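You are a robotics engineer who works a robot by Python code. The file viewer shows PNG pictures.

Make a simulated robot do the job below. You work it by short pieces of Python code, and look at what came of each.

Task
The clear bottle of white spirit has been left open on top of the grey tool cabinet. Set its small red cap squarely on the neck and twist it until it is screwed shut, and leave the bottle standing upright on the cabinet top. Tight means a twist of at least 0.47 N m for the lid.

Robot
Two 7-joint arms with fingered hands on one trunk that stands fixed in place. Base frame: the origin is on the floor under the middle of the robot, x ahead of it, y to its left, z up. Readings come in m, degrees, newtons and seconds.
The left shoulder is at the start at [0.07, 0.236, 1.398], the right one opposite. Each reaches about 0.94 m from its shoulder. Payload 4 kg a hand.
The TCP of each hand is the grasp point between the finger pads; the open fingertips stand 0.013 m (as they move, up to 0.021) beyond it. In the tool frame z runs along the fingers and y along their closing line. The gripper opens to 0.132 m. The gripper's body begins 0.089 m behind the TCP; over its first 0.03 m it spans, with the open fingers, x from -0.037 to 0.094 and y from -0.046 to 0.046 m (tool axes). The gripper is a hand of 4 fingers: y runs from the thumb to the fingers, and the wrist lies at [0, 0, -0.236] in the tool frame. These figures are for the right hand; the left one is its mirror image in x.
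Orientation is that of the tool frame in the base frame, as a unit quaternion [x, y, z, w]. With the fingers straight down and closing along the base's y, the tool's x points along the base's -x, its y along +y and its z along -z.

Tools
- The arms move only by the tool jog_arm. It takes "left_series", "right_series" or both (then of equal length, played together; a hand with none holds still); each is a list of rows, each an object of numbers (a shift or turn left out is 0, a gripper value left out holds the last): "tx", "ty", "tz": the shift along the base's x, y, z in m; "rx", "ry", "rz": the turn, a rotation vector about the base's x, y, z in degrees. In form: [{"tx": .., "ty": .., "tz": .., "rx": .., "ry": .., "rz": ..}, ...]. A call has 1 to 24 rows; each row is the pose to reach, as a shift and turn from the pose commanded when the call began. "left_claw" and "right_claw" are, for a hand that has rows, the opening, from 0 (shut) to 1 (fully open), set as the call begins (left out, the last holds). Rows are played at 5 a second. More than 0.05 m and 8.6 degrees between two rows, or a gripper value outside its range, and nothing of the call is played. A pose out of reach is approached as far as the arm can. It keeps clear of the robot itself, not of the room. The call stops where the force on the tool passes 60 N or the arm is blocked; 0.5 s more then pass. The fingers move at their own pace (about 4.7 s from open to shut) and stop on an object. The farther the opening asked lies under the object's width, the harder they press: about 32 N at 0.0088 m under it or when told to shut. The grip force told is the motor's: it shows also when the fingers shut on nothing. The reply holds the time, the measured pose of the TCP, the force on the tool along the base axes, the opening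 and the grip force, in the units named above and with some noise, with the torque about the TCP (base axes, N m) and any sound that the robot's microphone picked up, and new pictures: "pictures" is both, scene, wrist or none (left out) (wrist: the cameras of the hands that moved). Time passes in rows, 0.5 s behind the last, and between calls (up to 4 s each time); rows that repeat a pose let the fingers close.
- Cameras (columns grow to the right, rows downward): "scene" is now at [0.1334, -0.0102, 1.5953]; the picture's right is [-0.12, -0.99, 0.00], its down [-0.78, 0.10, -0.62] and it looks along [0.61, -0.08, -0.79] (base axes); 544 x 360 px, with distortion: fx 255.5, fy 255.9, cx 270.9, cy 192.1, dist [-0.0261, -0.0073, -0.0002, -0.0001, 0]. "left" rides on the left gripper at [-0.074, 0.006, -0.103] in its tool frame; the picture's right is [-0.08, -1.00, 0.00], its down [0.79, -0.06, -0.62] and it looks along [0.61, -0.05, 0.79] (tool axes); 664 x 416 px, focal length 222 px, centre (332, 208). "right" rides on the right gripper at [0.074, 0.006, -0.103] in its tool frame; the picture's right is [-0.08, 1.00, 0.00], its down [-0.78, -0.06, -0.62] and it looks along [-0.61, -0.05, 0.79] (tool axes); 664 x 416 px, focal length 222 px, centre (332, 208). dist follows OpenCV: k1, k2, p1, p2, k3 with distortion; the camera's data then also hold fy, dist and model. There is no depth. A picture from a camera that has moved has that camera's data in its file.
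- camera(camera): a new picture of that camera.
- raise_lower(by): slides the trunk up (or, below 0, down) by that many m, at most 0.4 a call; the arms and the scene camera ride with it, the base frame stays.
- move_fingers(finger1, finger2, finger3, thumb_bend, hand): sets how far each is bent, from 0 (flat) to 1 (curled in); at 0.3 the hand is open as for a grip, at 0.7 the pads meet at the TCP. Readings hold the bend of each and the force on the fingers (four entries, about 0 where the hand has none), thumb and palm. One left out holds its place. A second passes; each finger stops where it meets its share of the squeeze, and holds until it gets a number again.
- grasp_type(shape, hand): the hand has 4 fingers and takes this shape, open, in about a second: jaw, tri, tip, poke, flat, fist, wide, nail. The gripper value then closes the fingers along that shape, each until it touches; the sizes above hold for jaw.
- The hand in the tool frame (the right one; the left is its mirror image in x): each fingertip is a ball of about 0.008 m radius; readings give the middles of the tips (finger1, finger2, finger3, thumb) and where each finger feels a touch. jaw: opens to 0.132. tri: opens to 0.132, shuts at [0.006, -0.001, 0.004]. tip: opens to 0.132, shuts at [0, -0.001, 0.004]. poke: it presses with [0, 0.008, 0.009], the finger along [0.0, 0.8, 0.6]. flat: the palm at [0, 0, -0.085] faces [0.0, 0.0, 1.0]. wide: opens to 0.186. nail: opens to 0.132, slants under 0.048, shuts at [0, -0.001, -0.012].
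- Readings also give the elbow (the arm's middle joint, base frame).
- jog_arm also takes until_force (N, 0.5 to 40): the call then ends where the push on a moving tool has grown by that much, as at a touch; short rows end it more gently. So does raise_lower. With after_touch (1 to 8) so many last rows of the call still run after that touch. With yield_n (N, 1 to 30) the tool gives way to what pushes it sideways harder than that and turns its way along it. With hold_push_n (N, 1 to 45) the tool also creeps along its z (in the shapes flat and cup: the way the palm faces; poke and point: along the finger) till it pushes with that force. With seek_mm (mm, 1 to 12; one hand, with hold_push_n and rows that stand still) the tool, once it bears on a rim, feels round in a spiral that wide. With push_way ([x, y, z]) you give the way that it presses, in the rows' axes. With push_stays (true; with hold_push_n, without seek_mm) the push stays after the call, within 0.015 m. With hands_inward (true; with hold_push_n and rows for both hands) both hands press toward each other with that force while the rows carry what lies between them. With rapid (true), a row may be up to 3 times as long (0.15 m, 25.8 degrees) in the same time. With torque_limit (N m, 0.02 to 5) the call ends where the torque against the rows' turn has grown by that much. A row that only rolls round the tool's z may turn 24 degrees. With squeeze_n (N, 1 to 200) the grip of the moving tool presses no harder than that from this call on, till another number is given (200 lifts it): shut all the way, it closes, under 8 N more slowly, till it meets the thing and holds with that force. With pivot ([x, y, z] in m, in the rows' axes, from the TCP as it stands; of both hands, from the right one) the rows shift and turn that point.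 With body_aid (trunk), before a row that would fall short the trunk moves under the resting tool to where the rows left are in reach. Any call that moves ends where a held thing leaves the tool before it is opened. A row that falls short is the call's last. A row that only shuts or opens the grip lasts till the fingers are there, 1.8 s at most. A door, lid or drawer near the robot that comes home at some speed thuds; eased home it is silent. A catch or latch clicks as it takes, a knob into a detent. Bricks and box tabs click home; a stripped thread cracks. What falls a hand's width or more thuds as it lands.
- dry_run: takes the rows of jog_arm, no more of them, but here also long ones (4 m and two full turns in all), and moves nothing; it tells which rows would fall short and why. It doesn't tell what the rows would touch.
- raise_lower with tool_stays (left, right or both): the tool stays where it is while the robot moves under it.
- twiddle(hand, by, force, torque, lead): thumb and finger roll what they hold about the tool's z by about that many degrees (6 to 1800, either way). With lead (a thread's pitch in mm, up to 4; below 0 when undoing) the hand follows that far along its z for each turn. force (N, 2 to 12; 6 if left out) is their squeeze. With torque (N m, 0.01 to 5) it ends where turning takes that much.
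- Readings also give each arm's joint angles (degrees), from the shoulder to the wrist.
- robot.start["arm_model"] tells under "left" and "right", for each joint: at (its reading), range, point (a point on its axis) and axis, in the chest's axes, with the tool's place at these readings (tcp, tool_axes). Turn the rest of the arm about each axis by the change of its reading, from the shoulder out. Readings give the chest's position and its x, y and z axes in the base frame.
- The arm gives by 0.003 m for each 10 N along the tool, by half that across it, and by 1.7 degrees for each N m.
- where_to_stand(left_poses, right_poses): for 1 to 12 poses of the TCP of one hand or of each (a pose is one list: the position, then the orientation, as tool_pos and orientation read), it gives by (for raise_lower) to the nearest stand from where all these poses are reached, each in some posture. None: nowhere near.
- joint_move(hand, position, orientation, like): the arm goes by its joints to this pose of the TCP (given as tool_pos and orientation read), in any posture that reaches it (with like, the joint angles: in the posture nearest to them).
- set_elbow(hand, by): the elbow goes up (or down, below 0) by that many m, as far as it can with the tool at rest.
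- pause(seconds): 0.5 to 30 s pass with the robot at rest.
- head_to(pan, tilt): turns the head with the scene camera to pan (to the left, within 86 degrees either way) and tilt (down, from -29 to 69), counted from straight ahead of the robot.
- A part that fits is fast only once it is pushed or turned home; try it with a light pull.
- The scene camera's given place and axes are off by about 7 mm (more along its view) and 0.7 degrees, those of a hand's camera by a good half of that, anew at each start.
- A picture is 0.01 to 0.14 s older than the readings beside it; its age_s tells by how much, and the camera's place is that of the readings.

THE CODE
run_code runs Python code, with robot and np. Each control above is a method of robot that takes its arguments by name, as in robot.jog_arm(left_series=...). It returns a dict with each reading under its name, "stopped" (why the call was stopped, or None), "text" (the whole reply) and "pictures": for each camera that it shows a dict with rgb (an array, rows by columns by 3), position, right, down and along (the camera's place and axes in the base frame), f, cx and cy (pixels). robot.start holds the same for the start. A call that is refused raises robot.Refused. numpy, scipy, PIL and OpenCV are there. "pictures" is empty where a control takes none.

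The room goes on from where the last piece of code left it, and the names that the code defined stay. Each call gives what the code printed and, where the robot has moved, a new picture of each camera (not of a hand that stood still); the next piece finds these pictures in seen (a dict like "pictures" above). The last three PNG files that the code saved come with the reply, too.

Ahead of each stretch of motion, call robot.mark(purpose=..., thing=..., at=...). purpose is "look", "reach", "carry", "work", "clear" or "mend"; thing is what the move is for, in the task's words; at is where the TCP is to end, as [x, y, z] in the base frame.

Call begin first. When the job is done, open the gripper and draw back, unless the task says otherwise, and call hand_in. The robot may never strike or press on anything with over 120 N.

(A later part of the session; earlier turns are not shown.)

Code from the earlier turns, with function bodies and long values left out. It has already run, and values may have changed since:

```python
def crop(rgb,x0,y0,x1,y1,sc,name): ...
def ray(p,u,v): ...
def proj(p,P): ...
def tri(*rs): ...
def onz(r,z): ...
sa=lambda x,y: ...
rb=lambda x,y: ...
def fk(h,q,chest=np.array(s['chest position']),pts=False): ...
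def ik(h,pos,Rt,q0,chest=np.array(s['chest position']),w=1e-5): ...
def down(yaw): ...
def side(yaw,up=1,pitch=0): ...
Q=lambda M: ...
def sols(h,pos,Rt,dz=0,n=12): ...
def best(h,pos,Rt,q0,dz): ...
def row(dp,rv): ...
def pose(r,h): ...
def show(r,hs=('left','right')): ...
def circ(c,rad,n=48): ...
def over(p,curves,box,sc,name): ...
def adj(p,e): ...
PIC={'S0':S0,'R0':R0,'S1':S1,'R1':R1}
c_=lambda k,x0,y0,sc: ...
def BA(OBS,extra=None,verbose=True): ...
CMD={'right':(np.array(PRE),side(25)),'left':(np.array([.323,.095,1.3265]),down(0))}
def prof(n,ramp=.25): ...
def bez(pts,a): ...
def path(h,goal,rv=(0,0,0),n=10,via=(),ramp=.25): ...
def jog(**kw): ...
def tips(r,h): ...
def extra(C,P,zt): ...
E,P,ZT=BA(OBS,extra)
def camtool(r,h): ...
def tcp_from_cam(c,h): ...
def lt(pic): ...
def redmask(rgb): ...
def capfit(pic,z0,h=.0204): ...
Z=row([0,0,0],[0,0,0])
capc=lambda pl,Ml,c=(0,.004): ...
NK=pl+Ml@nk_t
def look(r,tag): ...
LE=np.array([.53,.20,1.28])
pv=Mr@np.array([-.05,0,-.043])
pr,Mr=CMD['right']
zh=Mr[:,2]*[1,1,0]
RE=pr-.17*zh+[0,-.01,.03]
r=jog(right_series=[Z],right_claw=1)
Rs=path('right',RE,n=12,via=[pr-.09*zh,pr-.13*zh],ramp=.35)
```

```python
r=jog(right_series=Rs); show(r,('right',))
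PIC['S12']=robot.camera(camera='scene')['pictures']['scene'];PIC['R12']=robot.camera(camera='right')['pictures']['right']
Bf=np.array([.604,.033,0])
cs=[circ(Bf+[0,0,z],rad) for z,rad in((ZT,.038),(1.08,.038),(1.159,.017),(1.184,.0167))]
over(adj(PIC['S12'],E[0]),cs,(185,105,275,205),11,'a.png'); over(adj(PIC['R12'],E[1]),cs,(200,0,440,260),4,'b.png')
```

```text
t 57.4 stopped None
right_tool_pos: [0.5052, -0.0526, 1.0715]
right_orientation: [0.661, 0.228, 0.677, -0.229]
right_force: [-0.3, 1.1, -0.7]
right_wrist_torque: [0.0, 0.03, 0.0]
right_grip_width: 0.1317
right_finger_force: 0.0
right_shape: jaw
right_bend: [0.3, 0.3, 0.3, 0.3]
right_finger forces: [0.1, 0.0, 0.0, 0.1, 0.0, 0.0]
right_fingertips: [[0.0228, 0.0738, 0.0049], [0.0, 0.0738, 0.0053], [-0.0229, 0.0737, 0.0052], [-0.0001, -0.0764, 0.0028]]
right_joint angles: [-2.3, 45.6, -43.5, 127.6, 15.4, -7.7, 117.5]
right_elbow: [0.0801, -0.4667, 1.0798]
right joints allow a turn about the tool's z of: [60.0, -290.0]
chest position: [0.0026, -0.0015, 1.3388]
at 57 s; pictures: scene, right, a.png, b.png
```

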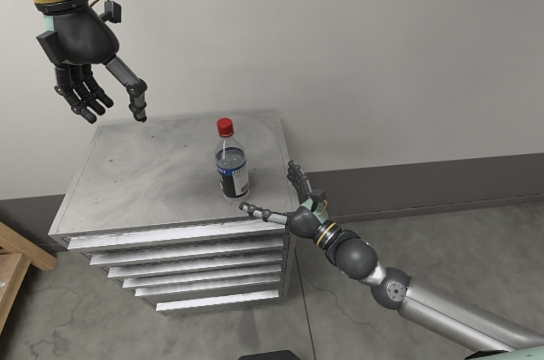

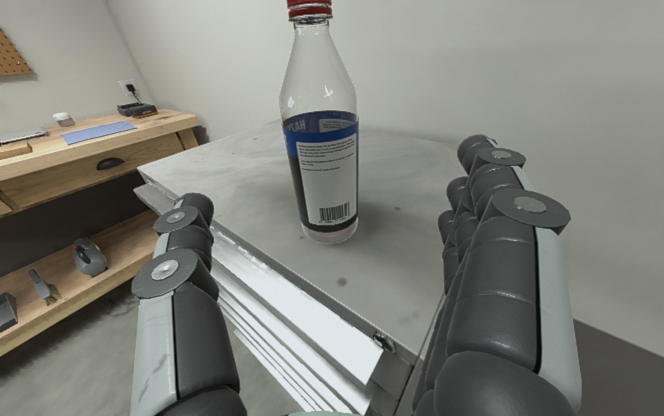

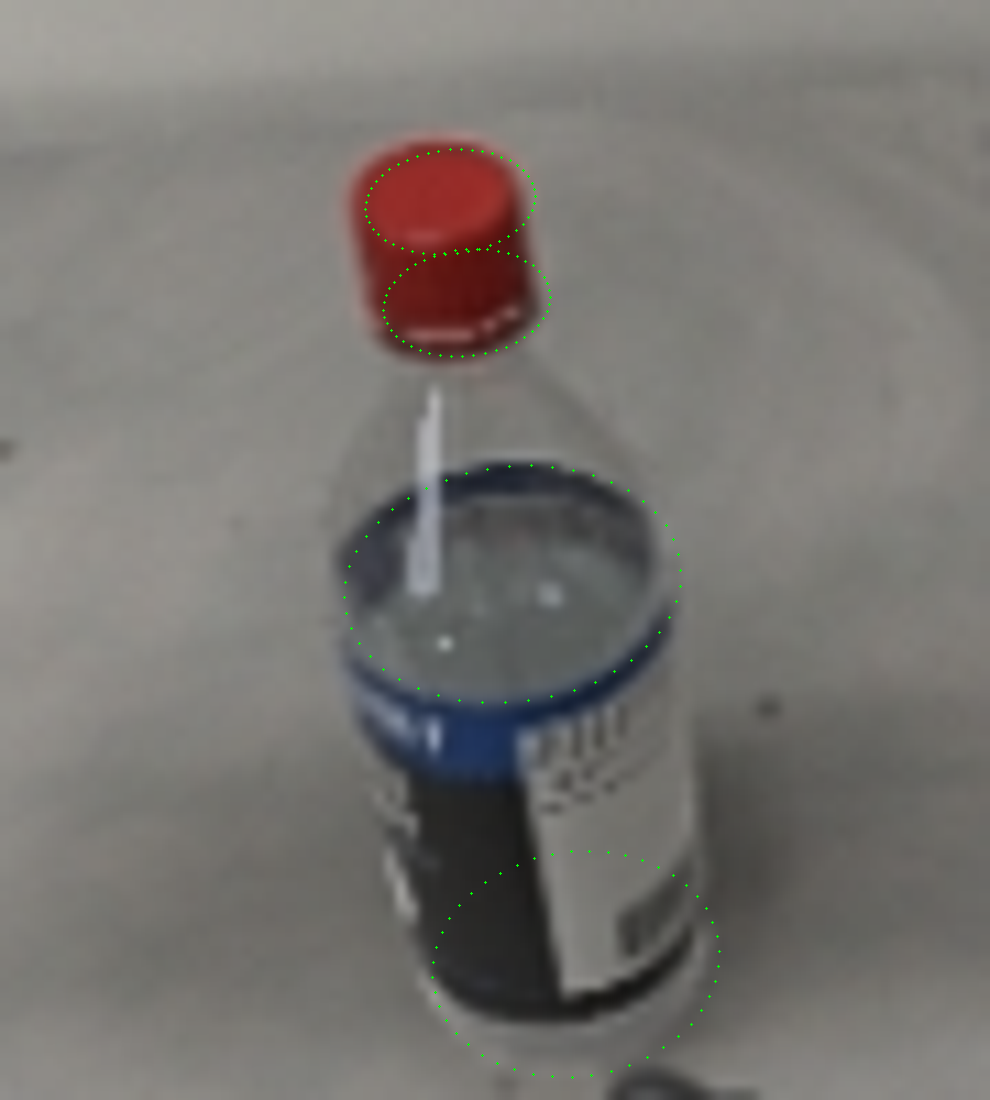

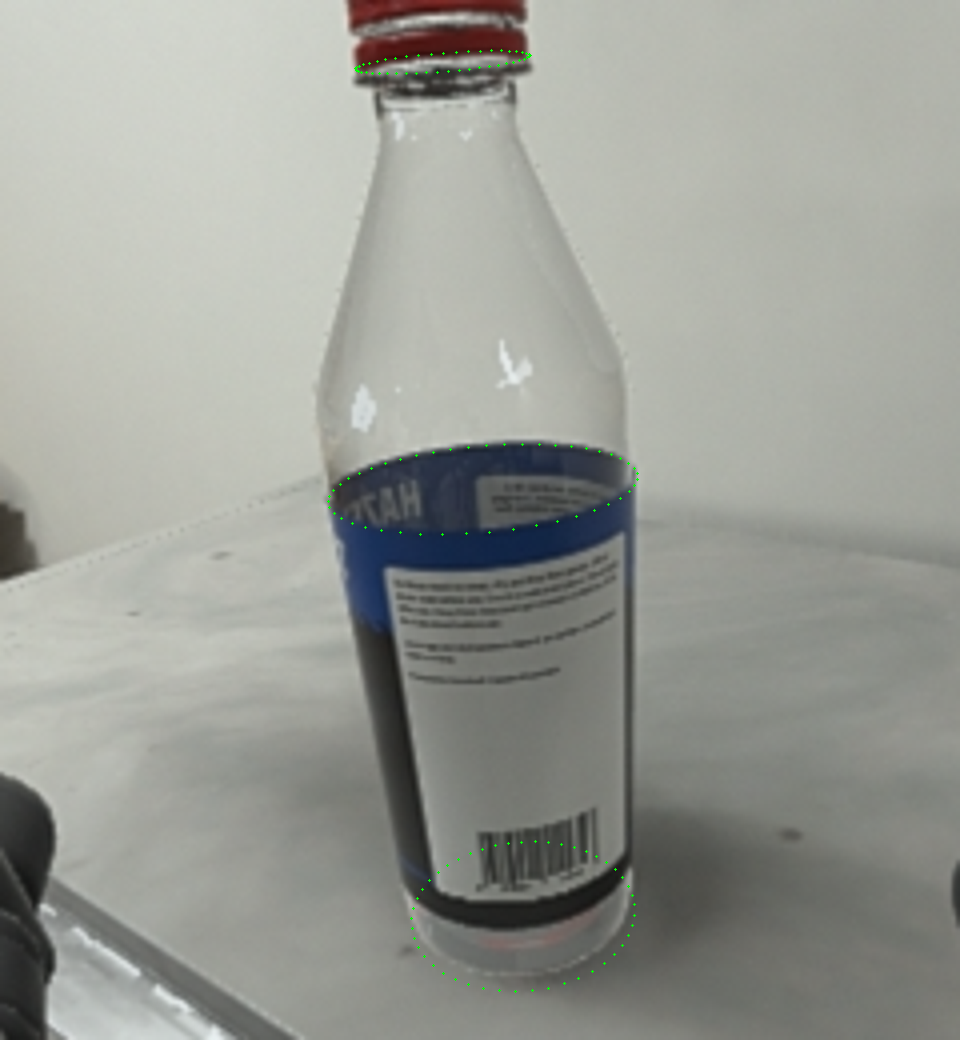

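Request:
hand_in()

```text
Handed in.
```

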